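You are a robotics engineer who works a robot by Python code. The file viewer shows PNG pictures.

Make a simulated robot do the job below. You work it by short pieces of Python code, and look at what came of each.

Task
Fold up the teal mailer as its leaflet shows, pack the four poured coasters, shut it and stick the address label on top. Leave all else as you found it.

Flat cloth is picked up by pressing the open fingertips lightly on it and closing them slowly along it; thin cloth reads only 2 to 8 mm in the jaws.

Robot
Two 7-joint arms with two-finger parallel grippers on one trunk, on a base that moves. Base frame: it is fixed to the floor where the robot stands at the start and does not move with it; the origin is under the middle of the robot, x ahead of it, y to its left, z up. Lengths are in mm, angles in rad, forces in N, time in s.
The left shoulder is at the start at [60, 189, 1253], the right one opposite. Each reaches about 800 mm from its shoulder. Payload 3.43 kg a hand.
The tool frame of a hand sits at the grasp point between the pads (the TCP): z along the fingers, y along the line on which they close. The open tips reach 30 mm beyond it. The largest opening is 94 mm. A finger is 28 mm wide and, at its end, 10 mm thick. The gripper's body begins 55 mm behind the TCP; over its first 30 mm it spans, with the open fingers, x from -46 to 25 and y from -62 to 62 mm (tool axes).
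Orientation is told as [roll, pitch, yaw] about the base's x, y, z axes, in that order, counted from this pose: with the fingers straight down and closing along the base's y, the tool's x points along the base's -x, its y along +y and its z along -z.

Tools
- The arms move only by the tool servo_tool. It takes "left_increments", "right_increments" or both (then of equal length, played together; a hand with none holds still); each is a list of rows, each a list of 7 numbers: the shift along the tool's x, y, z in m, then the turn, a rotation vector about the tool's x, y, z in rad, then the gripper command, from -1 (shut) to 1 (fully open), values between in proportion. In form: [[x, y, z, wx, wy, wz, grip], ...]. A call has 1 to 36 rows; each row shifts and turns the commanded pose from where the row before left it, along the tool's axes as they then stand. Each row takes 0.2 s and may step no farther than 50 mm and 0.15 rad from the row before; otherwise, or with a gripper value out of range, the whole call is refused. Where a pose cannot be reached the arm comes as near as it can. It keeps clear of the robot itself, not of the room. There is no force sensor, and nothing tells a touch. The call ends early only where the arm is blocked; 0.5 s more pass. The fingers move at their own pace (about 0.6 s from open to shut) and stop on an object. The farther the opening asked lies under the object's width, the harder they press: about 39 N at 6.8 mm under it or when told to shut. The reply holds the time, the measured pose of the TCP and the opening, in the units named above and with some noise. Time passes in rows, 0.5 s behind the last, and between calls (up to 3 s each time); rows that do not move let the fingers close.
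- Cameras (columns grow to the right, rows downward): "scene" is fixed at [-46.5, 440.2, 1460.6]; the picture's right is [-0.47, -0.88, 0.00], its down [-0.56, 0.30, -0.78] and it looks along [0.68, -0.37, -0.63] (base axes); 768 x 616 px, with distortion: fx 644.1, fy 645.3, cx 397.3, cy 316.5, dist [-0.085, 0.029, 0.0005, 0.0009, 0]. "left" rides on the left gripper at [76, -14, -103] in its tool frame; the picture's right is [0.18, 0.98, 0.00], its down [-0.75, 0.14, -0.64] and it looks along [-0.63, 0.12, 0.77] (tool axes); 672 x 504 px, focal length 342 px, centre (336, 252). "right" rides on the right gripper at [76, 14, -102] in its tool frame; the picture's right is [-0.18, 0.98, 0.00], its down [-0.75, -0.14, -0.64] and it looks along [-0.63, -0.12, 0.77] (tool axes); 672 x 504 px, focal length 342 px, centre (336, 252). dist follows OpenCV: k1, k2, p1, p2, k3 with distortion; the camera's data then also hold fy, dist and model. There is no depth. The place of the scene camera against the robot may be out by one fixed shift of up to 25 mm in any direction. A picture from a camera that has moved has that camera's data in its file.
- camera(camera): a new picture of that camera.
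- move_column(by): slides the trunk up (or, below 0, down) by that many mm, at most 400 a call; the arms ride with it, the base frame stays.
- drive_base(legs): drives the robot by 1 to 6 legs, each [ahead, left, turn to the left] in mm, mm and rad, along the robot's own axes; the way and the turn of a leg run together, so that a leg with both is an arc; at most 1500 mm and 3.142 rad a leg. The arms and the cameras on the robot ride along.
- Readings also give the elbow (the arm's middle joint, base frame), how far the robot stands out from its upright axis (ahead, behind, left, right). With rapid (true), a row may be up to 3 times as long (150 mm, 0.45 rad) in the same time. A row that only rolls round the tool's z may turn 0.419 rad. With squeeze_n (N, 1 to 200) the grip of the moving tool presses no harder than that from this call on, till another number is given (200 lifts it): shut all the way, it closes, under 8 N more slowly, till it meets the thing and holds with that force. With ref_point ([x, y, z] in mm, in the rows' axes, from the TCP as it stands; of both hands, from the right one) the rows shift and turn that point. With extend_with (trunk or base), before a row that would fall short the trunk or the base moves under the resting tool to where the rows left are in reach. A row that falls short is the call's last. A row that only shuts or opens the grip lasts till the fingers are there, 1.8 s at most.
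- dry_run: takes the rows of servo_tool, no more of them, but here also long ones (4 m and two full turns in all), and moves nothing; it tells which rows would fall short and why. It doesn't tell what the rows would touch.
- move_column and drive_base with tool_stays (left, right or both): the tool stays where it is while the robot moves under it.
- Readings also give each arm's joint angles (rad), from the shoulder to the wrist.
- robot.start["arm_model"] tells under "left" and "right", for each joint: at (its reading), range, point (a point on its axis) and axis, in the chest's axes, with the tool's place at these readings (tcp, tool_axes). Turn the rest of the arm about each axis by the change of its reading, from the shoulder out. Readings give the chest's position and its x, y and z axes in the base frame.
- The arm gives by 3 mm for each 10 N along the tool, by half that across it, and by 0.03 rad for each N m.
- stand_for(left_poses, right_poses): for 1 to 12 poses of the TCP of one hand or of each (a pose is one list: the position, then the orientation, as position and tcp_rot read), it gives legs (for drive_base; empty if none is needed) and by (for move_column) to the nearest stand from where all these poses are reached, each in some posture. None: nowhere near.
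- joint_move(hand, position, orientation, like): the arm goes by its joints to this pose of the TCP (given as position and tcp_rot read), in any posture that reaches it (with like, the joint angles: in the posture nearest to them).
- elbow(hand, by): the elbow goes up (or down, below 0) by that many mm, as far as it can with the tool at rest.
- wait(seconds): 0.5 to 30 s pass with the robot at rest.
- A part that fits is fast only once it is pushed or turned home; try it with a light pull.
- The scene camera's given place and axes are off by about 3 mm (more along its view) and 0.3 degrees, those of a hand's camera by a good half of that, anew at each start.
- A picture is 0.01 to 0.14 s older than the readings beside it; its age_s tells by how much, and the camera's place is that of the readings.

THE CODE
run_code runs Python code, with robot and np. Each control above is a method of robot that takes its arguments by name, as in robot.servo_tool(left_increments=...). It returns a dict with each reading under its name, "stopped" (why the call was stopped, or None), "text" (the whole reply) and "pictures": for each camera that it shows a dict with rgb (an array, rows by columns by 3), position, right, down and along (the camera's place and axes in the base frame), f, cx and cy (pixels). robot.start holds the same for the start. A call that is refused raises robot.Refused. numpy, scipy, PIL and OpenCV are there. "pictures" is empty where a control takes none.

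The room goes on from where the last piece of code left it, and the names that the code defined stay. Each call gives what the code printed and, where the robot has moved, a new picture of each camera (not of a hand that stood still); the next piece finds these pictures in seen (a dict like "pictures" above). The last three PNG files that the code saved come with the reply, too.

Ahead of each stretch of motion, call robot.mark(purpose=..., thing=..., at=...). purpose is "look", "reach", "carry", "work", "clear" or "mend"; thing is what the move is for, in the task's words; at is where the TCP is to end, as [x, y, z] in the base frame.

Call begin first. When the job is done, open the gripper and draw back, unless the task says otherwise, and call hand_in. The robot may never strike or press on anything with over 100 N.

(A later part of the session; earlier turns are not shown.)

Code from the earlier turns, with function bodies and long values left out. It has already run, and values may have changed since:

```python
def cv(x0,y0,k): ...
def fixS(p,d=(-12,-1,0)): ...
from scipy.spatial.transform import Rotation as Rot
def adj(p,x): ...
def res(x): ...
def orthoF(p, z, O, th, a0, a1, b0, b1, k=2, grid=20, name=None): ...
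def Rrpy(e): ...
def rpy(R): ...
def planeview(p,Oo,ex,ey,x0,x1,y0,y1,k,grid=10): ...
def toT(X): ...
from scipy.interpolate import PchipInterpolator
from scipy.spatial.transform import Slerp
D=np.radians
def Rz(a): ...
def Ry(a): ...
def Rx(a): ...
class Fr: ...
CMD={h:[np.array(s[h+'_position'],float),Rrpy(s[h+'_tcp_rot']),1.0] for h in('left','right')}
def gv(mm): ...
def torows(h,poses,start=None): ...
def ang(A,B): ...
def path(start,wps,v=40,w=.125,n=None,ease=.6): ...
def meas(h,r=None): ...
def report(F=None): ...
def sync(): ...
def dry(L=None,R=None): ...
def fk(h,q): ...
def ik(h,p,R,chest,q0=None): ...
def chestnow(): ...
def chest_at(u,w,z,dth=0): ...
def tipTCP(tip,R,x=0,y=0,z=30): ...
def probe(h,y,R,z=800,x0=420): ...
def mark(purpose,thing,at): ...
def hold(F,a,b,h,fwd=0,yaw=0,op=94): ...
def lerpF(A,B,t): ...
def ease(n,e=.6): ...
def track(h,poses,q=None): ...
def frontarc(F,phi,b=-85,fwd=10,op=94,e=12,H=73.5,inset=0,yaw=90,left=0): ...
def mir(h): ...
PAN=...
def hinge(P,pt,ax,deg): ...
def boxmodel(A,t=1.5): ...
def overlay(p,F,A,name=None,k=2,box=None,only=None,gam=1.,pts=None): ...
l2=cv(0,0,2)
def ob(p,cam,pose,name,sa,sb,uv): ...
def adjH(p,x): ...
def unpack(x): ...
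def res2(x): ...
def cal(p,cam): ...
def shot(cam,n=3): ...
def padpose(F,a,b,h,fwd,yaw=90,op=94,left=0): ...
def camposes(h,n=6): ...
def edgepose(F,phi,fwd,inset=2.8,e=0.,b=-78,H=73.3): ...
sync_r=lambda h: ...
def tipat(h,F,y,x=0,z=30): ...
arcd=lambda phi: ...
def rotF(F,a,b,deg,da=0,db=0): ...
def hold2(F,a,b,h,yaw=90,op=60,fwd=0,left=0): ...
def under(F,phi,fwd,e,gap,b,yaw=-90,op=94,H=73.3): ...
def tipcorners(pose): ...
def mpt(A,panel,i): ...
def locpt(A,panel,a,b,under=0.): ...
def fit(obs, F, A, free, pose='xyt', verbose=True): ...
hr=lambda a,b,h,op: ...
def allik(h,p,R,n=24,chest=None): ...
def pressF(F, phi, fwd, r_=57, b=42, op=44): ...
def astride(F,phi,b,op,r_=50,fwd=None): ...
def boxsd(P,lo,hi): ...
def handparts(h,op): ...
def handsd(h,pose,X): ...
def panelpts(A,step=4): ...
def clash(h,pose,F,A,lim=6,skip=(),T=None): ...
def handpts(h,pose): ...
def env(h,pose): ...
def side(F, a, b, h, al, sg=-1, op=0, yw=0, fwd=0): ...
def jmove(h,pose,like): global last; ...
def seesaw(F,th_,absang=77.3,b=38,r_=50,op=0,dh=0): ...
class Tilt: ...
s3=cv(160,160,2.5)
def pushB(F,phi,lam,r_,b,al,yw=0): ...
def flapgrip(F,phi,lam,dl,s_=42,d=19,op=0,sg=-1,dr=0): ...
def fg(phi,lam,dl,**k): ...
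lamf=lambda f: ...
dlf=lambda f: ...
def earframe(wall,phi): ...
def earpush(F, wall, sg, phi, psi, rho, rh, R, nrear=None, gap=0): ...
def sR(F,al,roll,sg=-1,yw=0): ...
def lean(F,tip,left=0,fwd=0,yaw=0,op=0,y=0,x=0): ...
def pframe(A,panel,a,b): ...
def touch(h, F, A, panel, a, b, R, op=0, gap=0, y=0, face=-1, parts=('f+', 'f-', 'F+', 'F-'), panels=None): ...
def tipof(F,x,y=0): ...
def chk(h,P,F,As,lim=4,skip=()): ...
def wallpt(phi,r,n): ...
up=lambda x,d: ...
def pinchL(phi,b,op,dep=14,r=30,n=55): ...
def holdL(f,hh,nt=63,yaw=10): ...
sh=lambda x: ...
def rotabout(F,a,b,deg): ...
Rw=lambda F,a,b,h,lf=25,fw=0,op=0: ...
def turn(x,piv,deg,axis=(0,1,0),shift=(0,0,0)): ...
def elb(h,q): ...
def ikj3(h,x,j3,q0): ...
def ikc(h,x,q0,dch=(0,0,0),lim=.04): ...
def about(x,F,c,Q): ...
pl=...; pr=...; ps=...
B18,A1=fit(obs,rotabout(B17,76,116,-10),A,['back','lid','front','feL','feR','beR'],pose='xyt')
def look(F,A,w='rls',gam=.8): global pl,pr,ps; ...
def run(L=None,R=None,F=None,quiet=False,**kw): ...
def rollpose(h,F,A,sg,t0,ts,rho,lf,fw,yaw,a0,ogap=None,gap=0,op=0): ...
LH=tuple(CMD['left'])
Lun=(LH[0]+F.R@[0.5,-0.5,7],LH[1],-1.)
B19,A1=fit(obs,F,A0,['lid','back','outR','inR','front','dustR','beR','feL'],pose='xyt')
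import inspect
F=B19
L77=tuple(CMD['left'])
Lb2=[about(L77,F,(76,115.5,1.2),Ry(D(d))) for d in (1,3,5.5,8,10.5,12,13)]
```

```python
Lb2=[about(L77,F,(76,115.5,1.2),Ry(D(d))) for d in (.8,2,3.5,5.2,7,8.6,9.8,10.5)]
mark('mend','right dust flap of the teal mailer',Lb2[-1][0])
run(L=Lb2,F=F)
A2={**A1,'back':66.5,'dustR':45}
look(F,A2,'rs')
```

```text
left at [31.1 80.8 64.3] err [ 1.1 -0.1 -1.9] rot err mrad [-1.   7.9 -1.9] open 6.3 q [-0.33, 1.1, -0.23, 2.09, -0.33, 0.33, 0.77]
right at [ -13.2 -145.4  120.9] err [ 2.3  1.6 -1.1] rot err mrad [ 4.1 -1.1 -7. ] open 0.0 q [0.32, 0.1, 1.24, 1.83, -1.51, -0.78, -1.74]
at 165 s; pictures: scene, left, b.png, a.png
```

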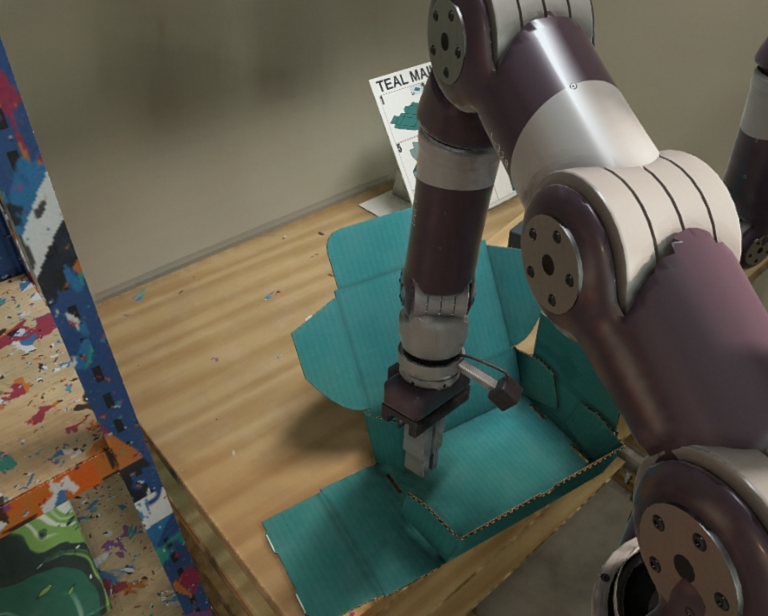

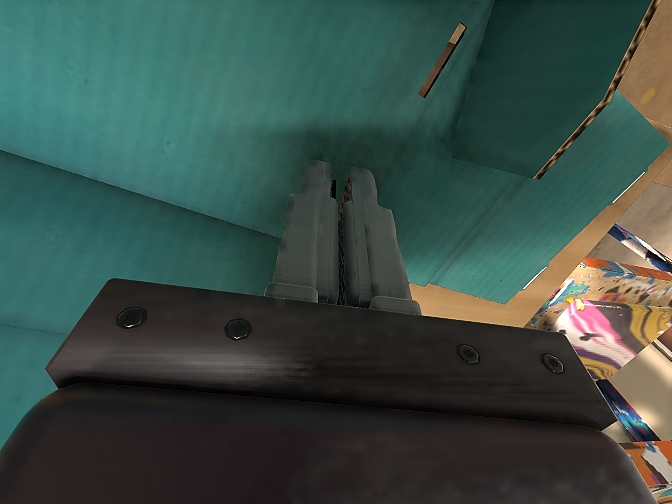

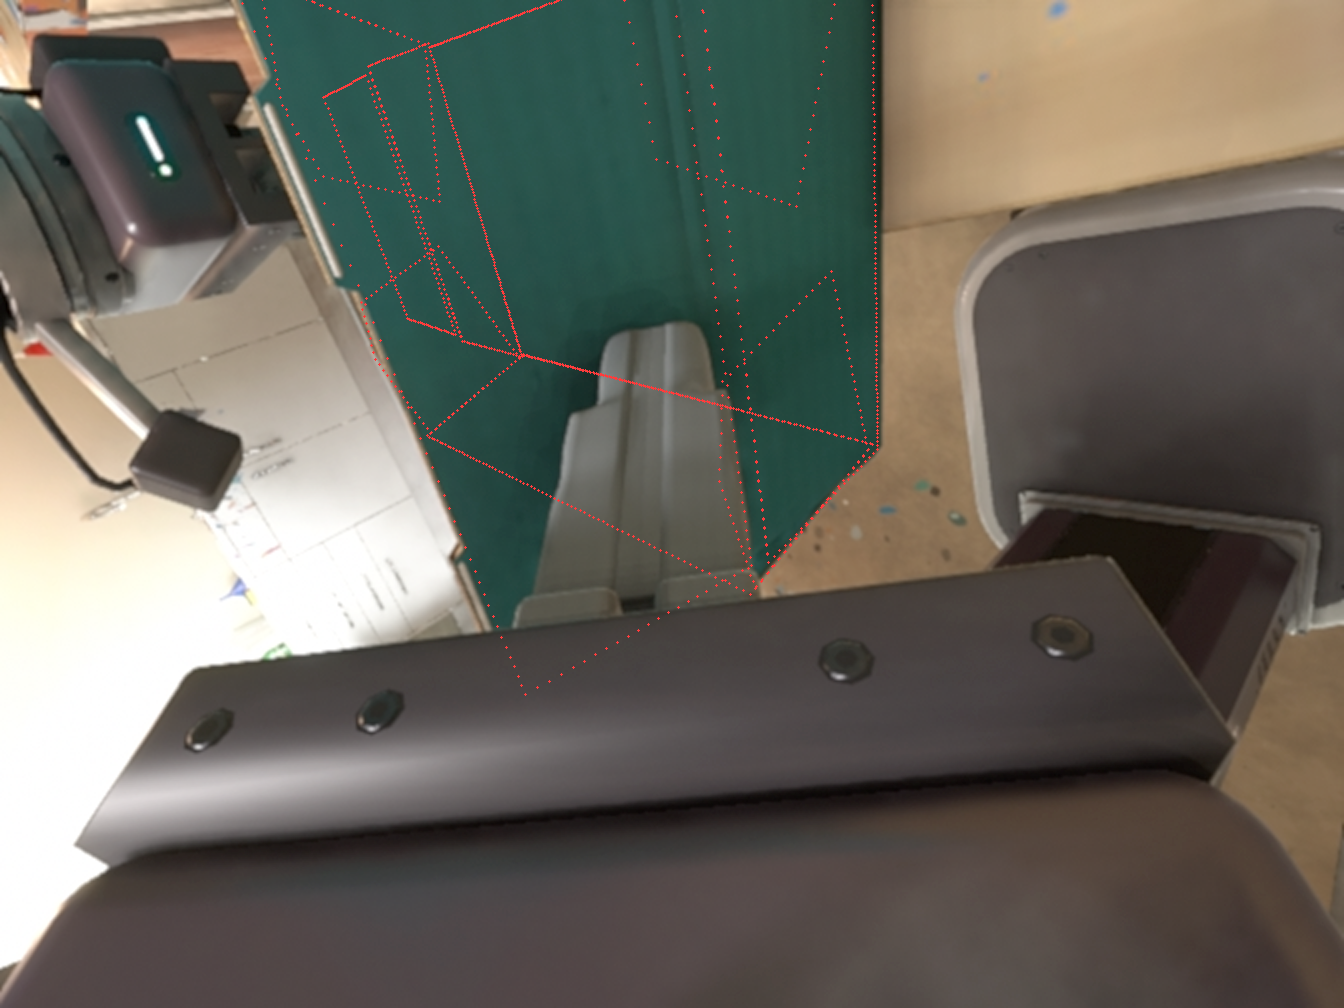

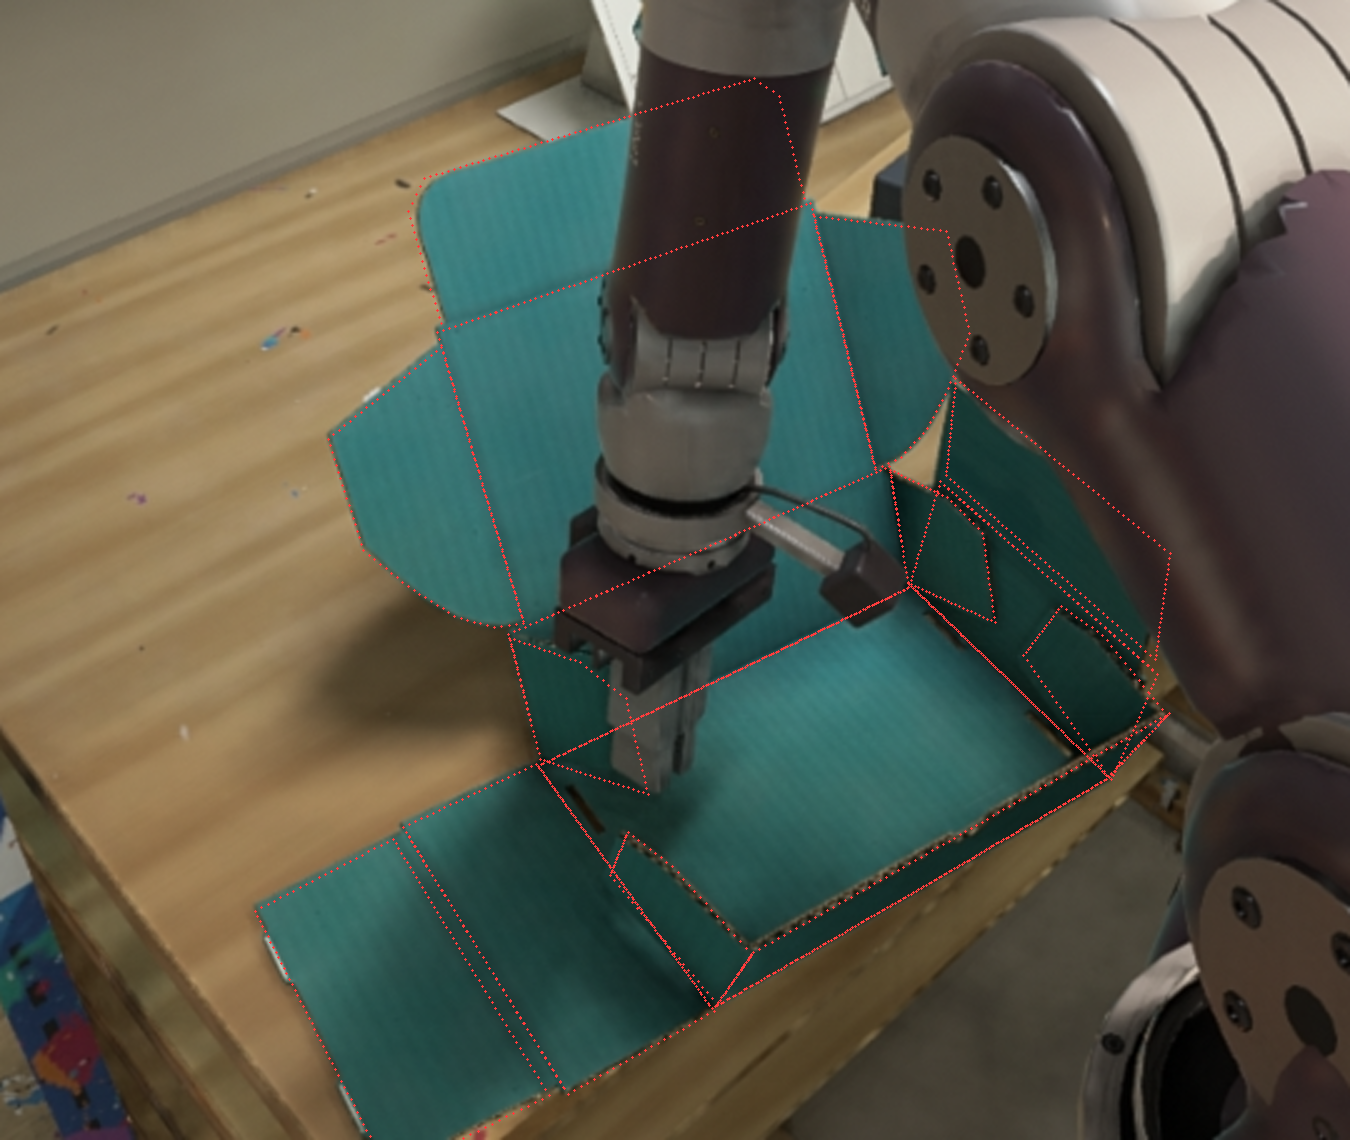

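```python
print(handparts('right',0))
print(tipof(B18,LH),tipof(B18,Lun),tipof(F,LH),tipof(F,Lun))
Lu=about(L77,F,(76,115.5,1.2),Ry(D(-14)));print(tipof(F,Lu), track('left',[about(L77,F,(76,115.5,1.2),Ry(D(d))) for d in (8,5,2,0,-2,-5,-8,-11,-14,-17)]).round(2).tolist())
def pp(A_,k1,k2):
    P=panelpts(A_,2);from scipy.spatial import cKDTree
    X=np.vstack([P[k] for k in k1]);Y=np.vstack([P[k] for k in k2]);return round(cKDTree(X).query(Y)[0].min(),1)
seq=[(88,28,23,44,9,None,67),(90,50,26,42,12,6,74),(90,75,33,36,14,2.5,81),(90,100,42,29,16,1,85),(90,125,49,21,17,.5,88),(90,148,52,13,18,.5,89),(90,166,52,6,18,1.5,90)]
for t0,ts,rho,lf,fw,og,bk in seq:
    x,A_=rollpose('right',F,{**A2,'back':bk},-1,t0,ts,rho,lf,fw,-180,-10,og)
    print(ts,tipof(F,x),round((x[2]+1)*47),clash('right',x,F,A_,lim=8),'dust',pp(A_,['dustR'],['inR','rollR']),'ear',pp(A_,['beR'],['inR','rollR']),pp(A_,['feR'],['inR','rollR']))
```

```text
{'f+': ((-14, 0.0, 0), (14, 10.0, 30)), 'f-': ((-14, -10.0, 0), (14, -0.0, 30)), 'F+': ((-15, 0.0, -55), (15, 15.0, 0)), 'F-': ((-15, -15.0, -55), (15, -0.0, 0)), 'palm': ((-27, -56, -85), (25, 56, -55)), 'motor': ((-46, -25, -95), (-25, 25, -55)), 'body': ((-32, -58, -118), (32, 58, -85)), 'cam': ((66, -6, -134), (106, 34, -92)), 'brk': ((40, 0, -165), (95, 28, -125))}
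[18. 96.  2.] [18. 95.  9.] [15. 85.  2.] [16. 85.  9.]
[17. 85. 13.] [[-0.34, 1.09, -0.22, 2.11, -0.43, 0.28, 0.89, 0.0], [-0.35, 1.07, -0.2, 2.16, -0.68, 0.2, 1.16, 0.0], [-0.36, 0.89, 0.14, 2.02, -1.08, 0.15, 1.56, 0.0], [-0.36, 0.74, 0.42, 1.89, -1.25, 0.15, 1.75, 0.0], [-0.37, 0.61, 0.66, 1.77, -1.37, 0.15, 1.86, 0.0], [-0.38, 0.45, 0.94, 1.61, -1.48, 0.16, 1.99, 0.0], [-0.39, 0.3, 1.18, 1.47, -1.57, 0.17, 2.09, 0.0], [-0.39, 0.18, 1.4, 1.35, -1.65, 0.18, 2.17, 0.0], [-0.4, 0.07, 1.58, 1.24, -1.72, 0.2, 2.25, 0.0], [-0.42, 0.05, 1.63, 1.24, -2.05, 0.24, 2.59, 0.0]]
28 [ -10. -116.  101.] 0 [('f+', 'inR', 4), ('f-', 'inR', 1)] dust 23.6 ear 3.6 1.7
50 [ -10. -112.   86.] 33 [('f+', 'feR', 4), ('f+', 'outR', 5), ('f+', 'rollR', 5), ('f-', 'inR', 1)] dust 14.9 ear 0.3 0.2
75 [ -10. -104.   78.] 42 [('f+', 'feR', 2), ('f+', 'outR', 2), ('f+', 'rollR', 8), ('f-', 'inR', 1)] dust 6.8 ear 1.7 0.2
100 [-10. -97.  62.] 52 [('f+', 'feR', 2), ('f+', 'outR', 0), ('f-', 'inR', 1)] dust 3.3 ear 2.8 0.2
125 [-10. -96.  44.] 49 [('f+', 'feR', 1), ('f+', 'beR', 7), ('f+', 'outR', 0), ('f-', 'inR', 1), ('cam', 'dustR', -3)] dust 1.8 ear 3.0 0.2
148 [ -10. -101.   31.] 37 [('f+', 'feR', 1), ('F+', 'feR', 7), ('f+', 'beR', 6), ('f+', 'outR', 1), ('F+', 'outR', 7), ('f-', 'inR', 1), ('cam', 'dustR', -5)] dust 2.2 ear 3.1 0.3
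166 [ -10. -109.   25.] 23 [('f+', 'feR', 2), ('F+', 'feR', 5), ('f+', 'beR', 7), ('f+', 'outR', 2), ('F+', 'outR', 5), ('F+', 'rollR', 8), ('f-', 'inR', 1), ('F-', 'inR', 5), ('cam', 'dustR', -7)] dust 3.2 ear 2.8 0.5
at 165 s; pictures: none, as the robot has not moved
```

```python
seq=[(89,28,23,44,10,None,67,-10),(90,50,26,42,12,6,74,-12),(90,75,33,36,14,2.5,82,-14),(90,100,42,29,16,1.5,86,-15),(90,125,49,21,17,1,88,-16),(90,148,52,13,18,.5,89,-16),(90,166,52,6,18,1.5,90,-16)]
KS=[];AS=[]
for t0,ts,rho,lf,fw,og,bk,a0 in seq:
    x,A_=rollpose('right',F,{**A2,'back':bk},-1,t0,ts,rho,lf,fw,-180,a0,og);KS.append(x);AS.append(A_)
chk('right',KS,F,AS,lim=3)
print(track('right',KS).round(2))
LB=lambda bk:about(L77,F,(76,115.5,1.2),Ry(D(77-bk)))
def both(Ls,Rs,ns):
    # key poses of both hands, ns rows between keys, smooth
    t=np.r_[0,np.cumsum(ns)];N=t[-1];wt=np.ones(N);wt[0]=wt[-1]=.5;tt=np.cumsum(wt)/wt.sum()*N;tt[-1]=N;out=[]
    for h,W in(('left',Ls),('right',Rs)):
        W=[tuple(CMD[h])]+list(W);P=PchipInterpolator(t,np.array([x[0] for x in W]));S=Slerp(t,Rot.from_matrix(np.array([x[1] for x in W])));G=[x[2] for x in W]
        out.append([(P(x),S(x).as_matrix(),float(np.interp(x,t,G))) for x in tt])
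    return out
PLx,PRx=both([LB(s[6]) for s in seq[:4]],KS[:4],[2,5,4,4])
dry(L=PLx,R=PRx)
```

```text
[ -10. -114.  101.] op 0 [('f-', 'inR', 1)] (95, 193, 496)
[ -12. -112.   86.] op 33 [('f-', 'inR', 1)] (70, 195, 484)
[ -14. -104.   77.] op 43 [('f+', 'feR', 3), ('f+', 'outR', 2), ('f-', 'inR', 1)] (60, 211, 471)
[-15. -98.  61.] op 52 [('f+', 'feR', 0), ('f+', 'outR', 1), ('f-', 'inR', 1)] (47, 224, 460)
[-16. -97.  44.] op 50 [('f+', 'feR', 2), ('f+', 'outR', 1), ('f-', 'inR', 1), ('cam', 'dustR', 0)] (34, 234, 458)
[ -16. -101.   31.] op 37 [('f+', 'feR', 1), ('f+', 'outR', 1), ('f-', 'inR', 1), ('cam', 'dustR', 0)] (28, 242, 467)
[ -16. -109.   25.] op 23 [('f+', 'feR', 3), ('f+', 'outR', 2), ('f-', 'inR', 1), ('cam', 'dustR', -2)] (27, 248, 463)
[[ 0.3  0.1  1.3  1.8 -1.4 -0.8 -1.8  0. ]
 [ 0.2  0.1  1.4  1.8 -1.3 -0.8 -1.9  0. ]
 [ 0.1 -0.1  1.4  1.8 -1.1 -0.7 -1.9  0. ]
 [-0.1 -0.1  1.5  1.7 -0.8 -0.6 -2.   0. ]
 [-0.3 -0.2  1.6  1.6 -0.5 -0.4 -2.1  0. ]
 [-0.4 -0.1  1.6  1.6 -0.1 -0.3 -2.5  0. ]
 [-0.5  0.   1.4  1.7  0.3 -0.3 -2.8  0. ]]
every row is in reach
at 165 s; pictures: scene
```

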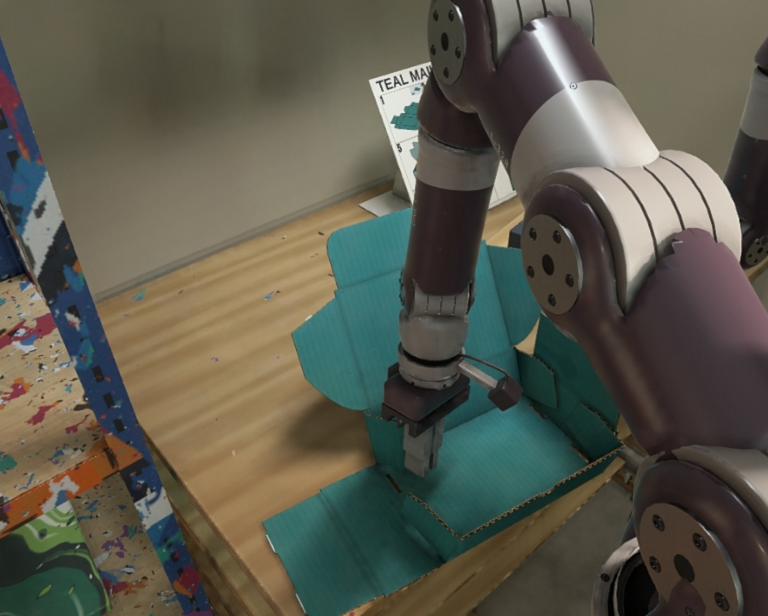

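```python
PLx,PRx=both([LB(s[6]) for s in seq[:3]],KS[:3],[2,5,4])
mark('work','right side wall of the teal mailer',KS[2][0])
run(L=PLx,R=PRx,F=F)
look(F,AS[2],'rs')
```

```text
left at [11.7 81.5 49.7] err [-2.6  0.6 -1.9] rot err mrad [ 0.7 13.8 -2.3] open 6.4 q [-0.36, 0.59, 0.7, 1.8, -2.04, 0.17, 2.54]
right at [ -19.4 -122.   101.3] err [ 1.8 -1.   1. ] rot err mrad [3.3 0.5 0.3] open 45.2 q [0.06, -0.07, 1.44, 1.81, -1.03, -0.68, -1.93]
at 168 s; pictures: scene, right, left, b.png, a.png
```

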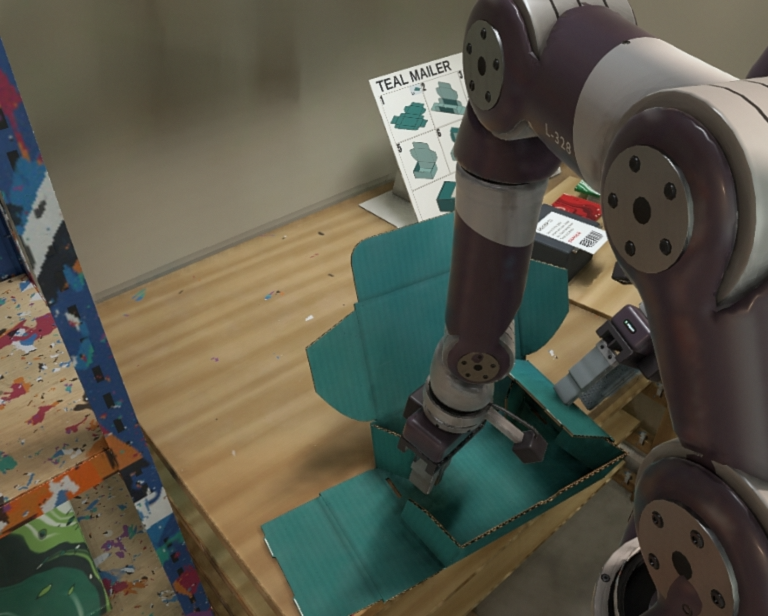

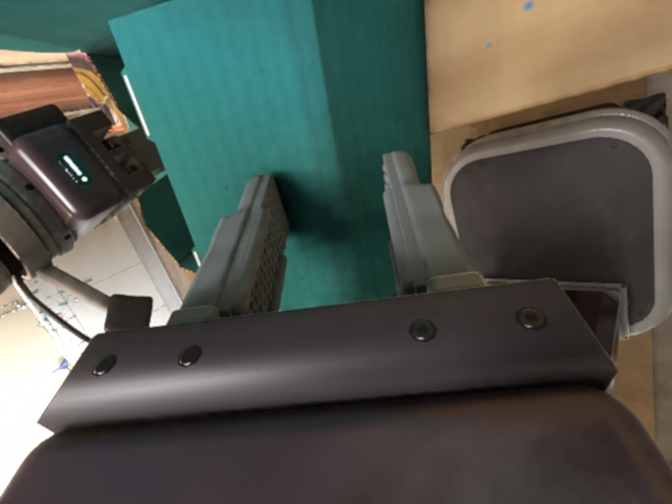

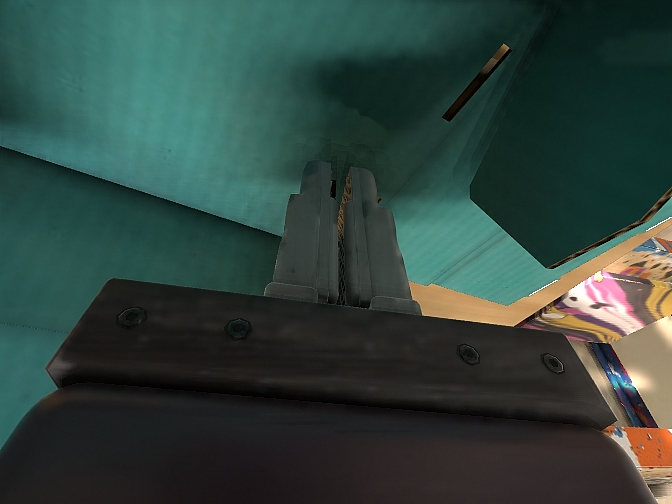

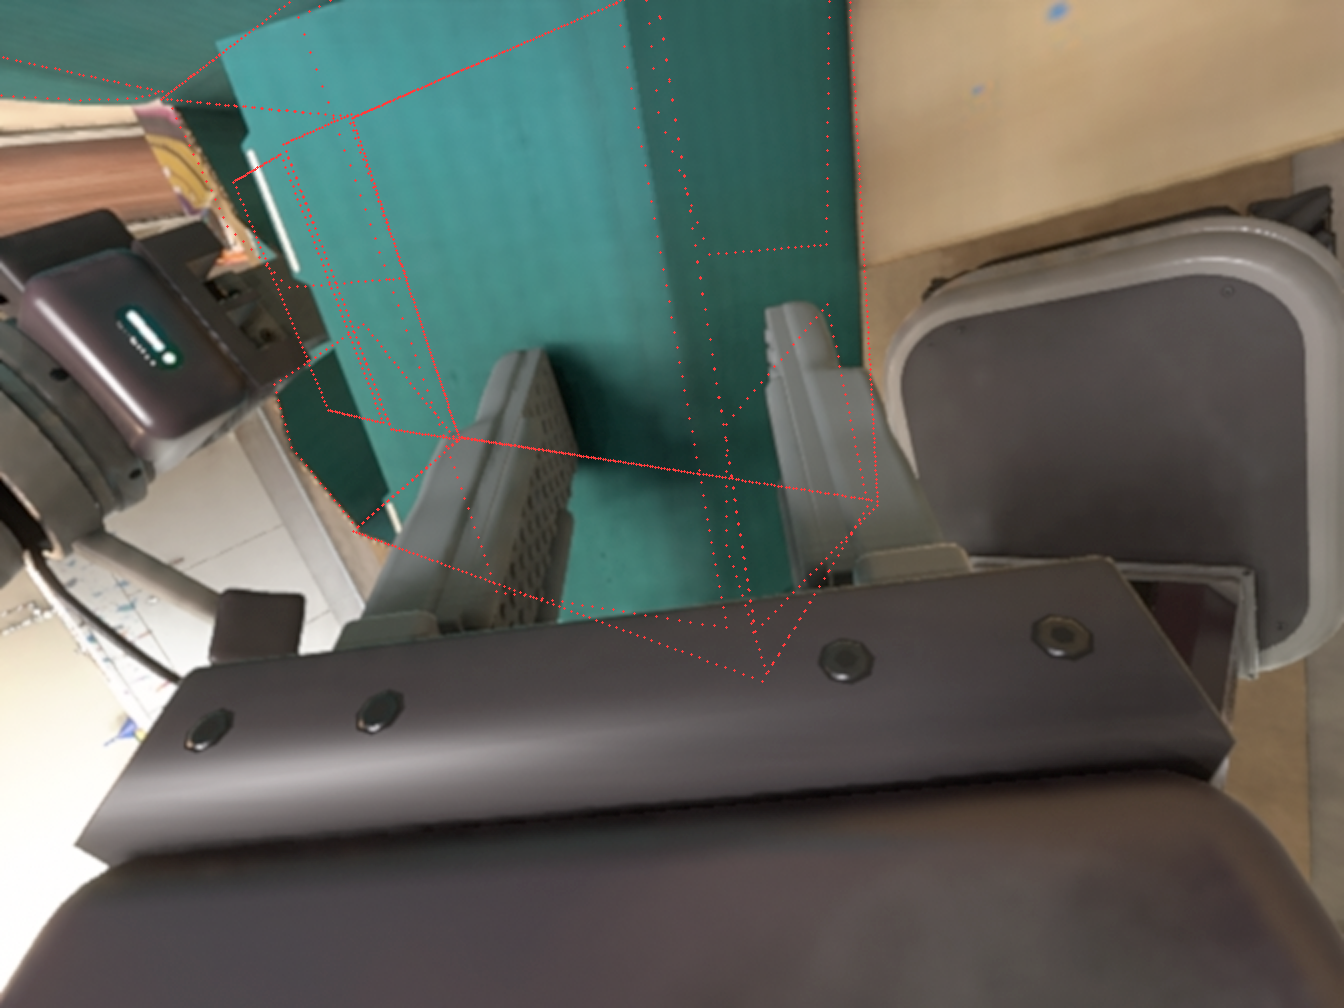

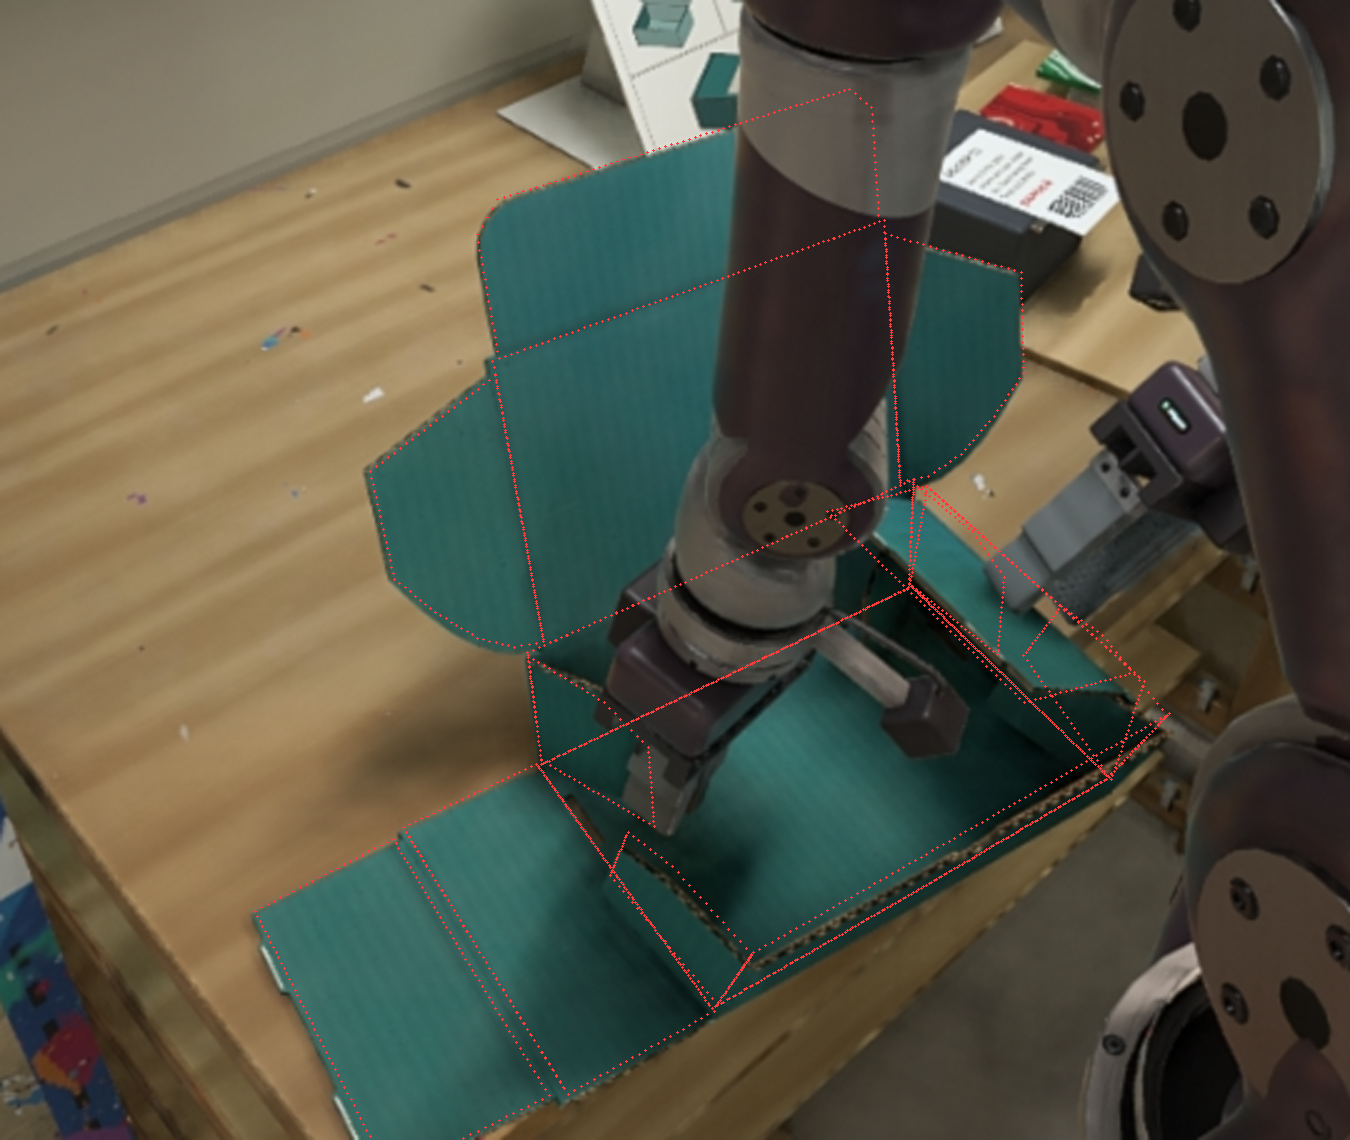

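```python
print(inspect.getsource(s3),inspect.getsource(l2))
overlay(ps,F,None,'a.png',k=8,box=(490,340,650,490),gam=.6)
overlay(pl,F,AS[2],'c.png',k=2,gam=.7)
overlay(ps,F,None,'b.png',k=5,box=(250,400,490,616),gam=.7)
```

```text
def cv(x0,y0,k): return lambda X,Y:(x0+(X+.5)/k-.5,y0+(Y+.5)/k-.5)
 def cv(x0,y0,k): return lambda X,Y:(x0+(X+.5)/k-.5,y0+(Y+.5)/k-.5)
at 168 s; pictures: a.png, c.png, b.png
```

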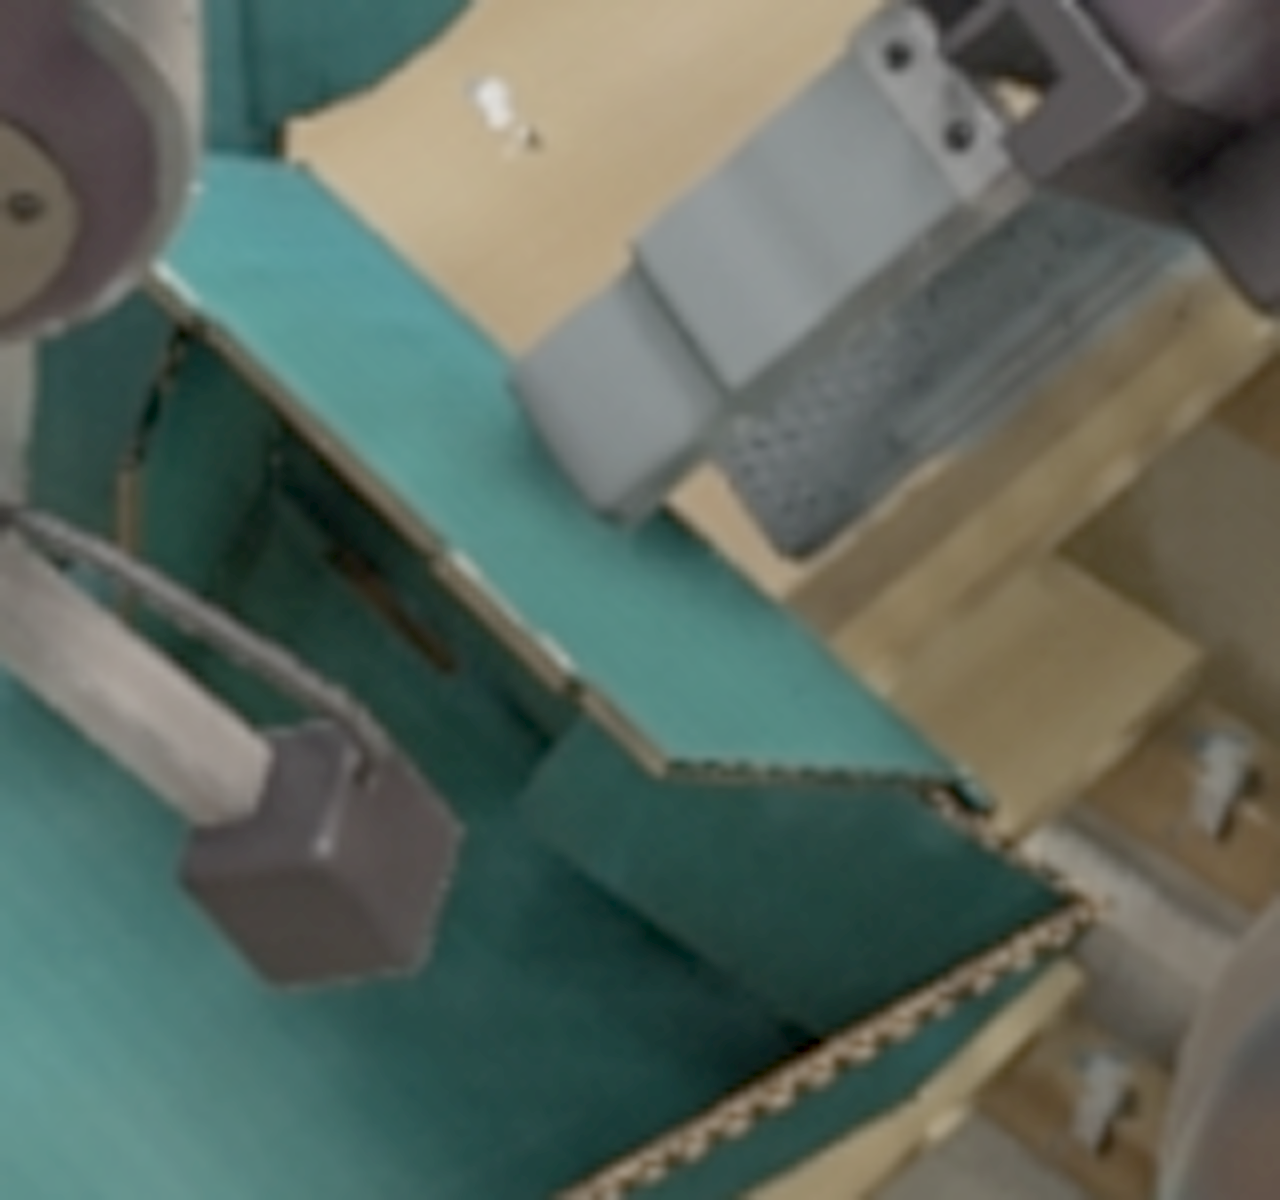

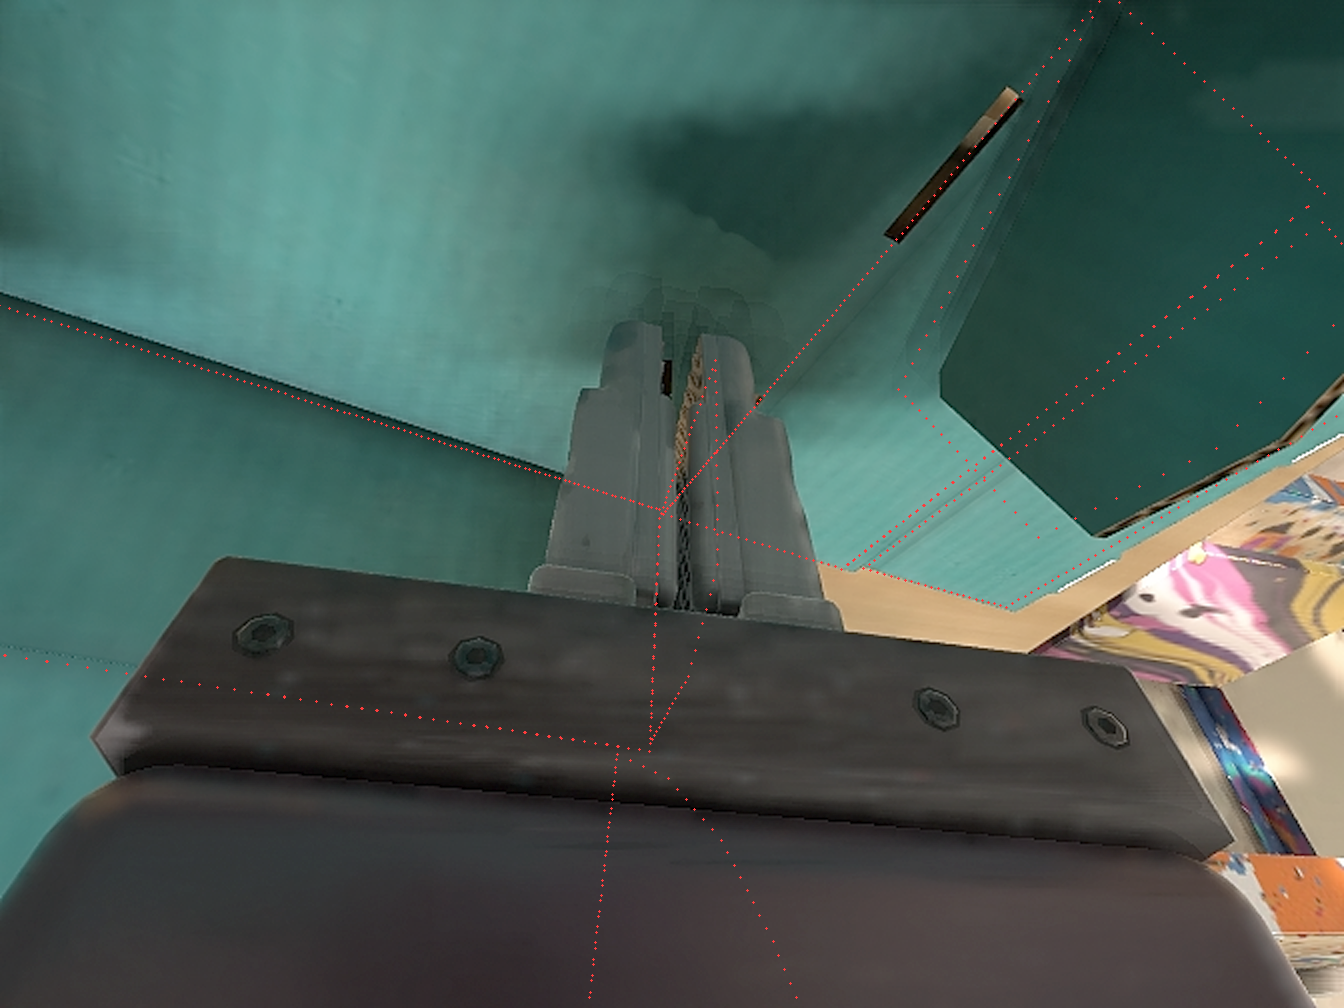

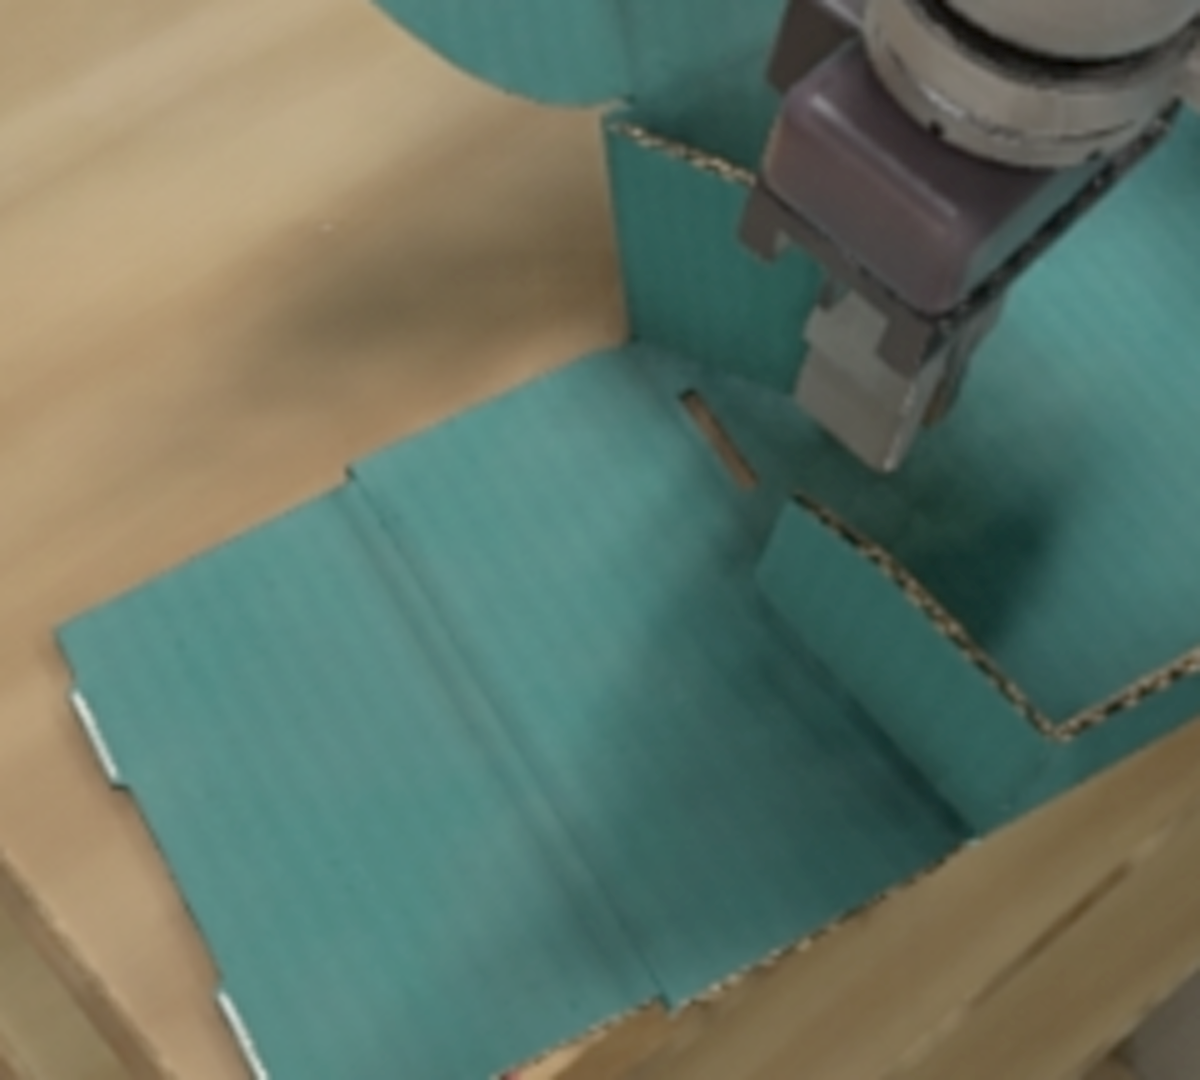

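```python
c1=cv(490,340,8);c2=cv(250,400,5)
obs=[(ps,'inR',-70.5,-269.5,c1(665,768)),(ps,'inR',-74,-198,c1(950,778)),(ps,'outR',-77.5,-191,c1(985,805)),(ps,'inR',74,-198,c1(290,162)),(ps,'front',-149.5,-116,c1(1100,905)),(ps,'feR',-80,-188,c1(520,810)),(ps,'beR',131,-188,c1(128,470)),(ps,'beR',144,-163,c1(185,335)),
(ps,'floor',53,-111.5,c1(335,555)),(ps,'floor',27,-111.5,c1(455,665)),
(ps,'inL',70.5,269.5,c2(55,632)),(ps,'outL',77.5,191,c2(350,470)),(ps,'outL',-77.5,191,c2(668,1012)),(ps,'front',-149.5,116,c2(1058,738)),(ps,'feL',-131,188,c2(795,497)),(ps,'feL',-80,188,c2(757,578)),
(pr,'inR',70.5,-269.5,l2(217,43)),(pl,'feL',-80,188,l2(941,393)),(pl,'feL',-131,188,l2(1098,537)),(pl,'inL',70.5,269.5,l2(1015,610)),(ps,'dustL',268,171,s3(366,470)),(ps,'lid',297,107,s3(486,362)),(ps,'back',149,116,c2(607,120))]
B20,A3=fit(obs,F,{**AS[2],'beR':140},['front','back','lid','outR','rollR','inR','feR','beR','feL'],pose='all')
B20,A3=fit(obs,F,{**AS[2],'beR':140},['front','back','lid','outR','rollR','inR','feR','beR','feL'],pose='xyt')
overlay(ps,B20,A3,'a.png',k=8,box=(490,340,650,490),gam=.6);overlay(pr,B20,A3,'b.png',k=2,gam=.7)
for k in('beR','feR','inR','rollR'): print(k,boxmodel(A3)[k].round(0).tolist())
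```

```text
shift [-3.9  3.7 -1. ] rot [ 0.5 -0.  -0.5] {'front': np.float64(72.6), 'back': np.float64(83.6), 'lid': np.float64(-12.5), 'outR': np.float64(96.3), 'rollR': np.float64(33.7), 'inR': np.float64(18.7), 'feR': np.float64(114.5), 'beR': np.float64(150.5), 'feL': np.float64(76.8)} res [-0.2 -1.3  0.3 -0.  -0.1  0.2  0.2  0.5  1.8 -1.1 -1.1 -0.6 -0.3  0.7
  0.6 -2.   0.2  1.7 -2.2  0.5 -1.2 -0.3 -0.2 -1.   1.1 -1.1 -0.7 -0.7
 -0.7 -0.7 -1.  -0.8  0.2  0.6 -1.1 -0.3  0.9 -0.6  0.2 -0.4 -0.4  0.4
  0.3 -0.4 -0.1  0.4]
shift [-4.   3.5 -0. ] rot [ 0.  -0.  -0.6] {'front': np.float64(72.6), 'back': np.float64(83.8), 'lid': np.float64(-12.2), 'outR': np.float64(95.4), 'rollR': np.float64(47.9), 'inR': np.float64(5.7), 'feR': np.float64(115.4), 'beR': np.float64(150.5), 'feL': np.float64(77.0)} res [-0.8 -0.8  0.3 -0.1  0.8 -1.   0.3  0.3  2.1 -1.7 -1.2 -0.6 -0.3  0.3
  0.7 -2.5  0.7  0.8 -1.7 -0.3 -0.9  0.  -0.1 -0.8  1.  -1.  -1.3 -0.4
 -0.9 -0.6 -0.9 -0.9 -0.1  1.7 -1.7 -0.3  1.  -0.4 -0.9 -1.7 -1.   1.4
 -0.3  0.4 -0.2  0.6]
beR [[76.0, -116.0, 5.0], [41.0, -53.0, 10.0], [47.0, -53.0, 61.0], [60.0, -75.0, 72.0], [84.0, -116.0, 73.0]]
feR [[-77.0, -116.0, 5.0], [-15.0, -85.0, 26.0], [-30.0, -85.0, 74.0], [-56.0, -96.0, 80.0], [-97.0, -116.0, 70.0]]
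inR [[-74.0, -106.0, 79.0], [-70.0, -44.0, 116.0], [70.0, -44.0, 116.0], [74.0, -106.0, 79.0]]
rollR [[-74.0, -111.0, 75.0], [-74.0, -106.0, 79.0], [74.0, -106.0, 79.0], [74.0, -111.0, 75.0]]
at 168 s; pictures: a.png, b.png
```

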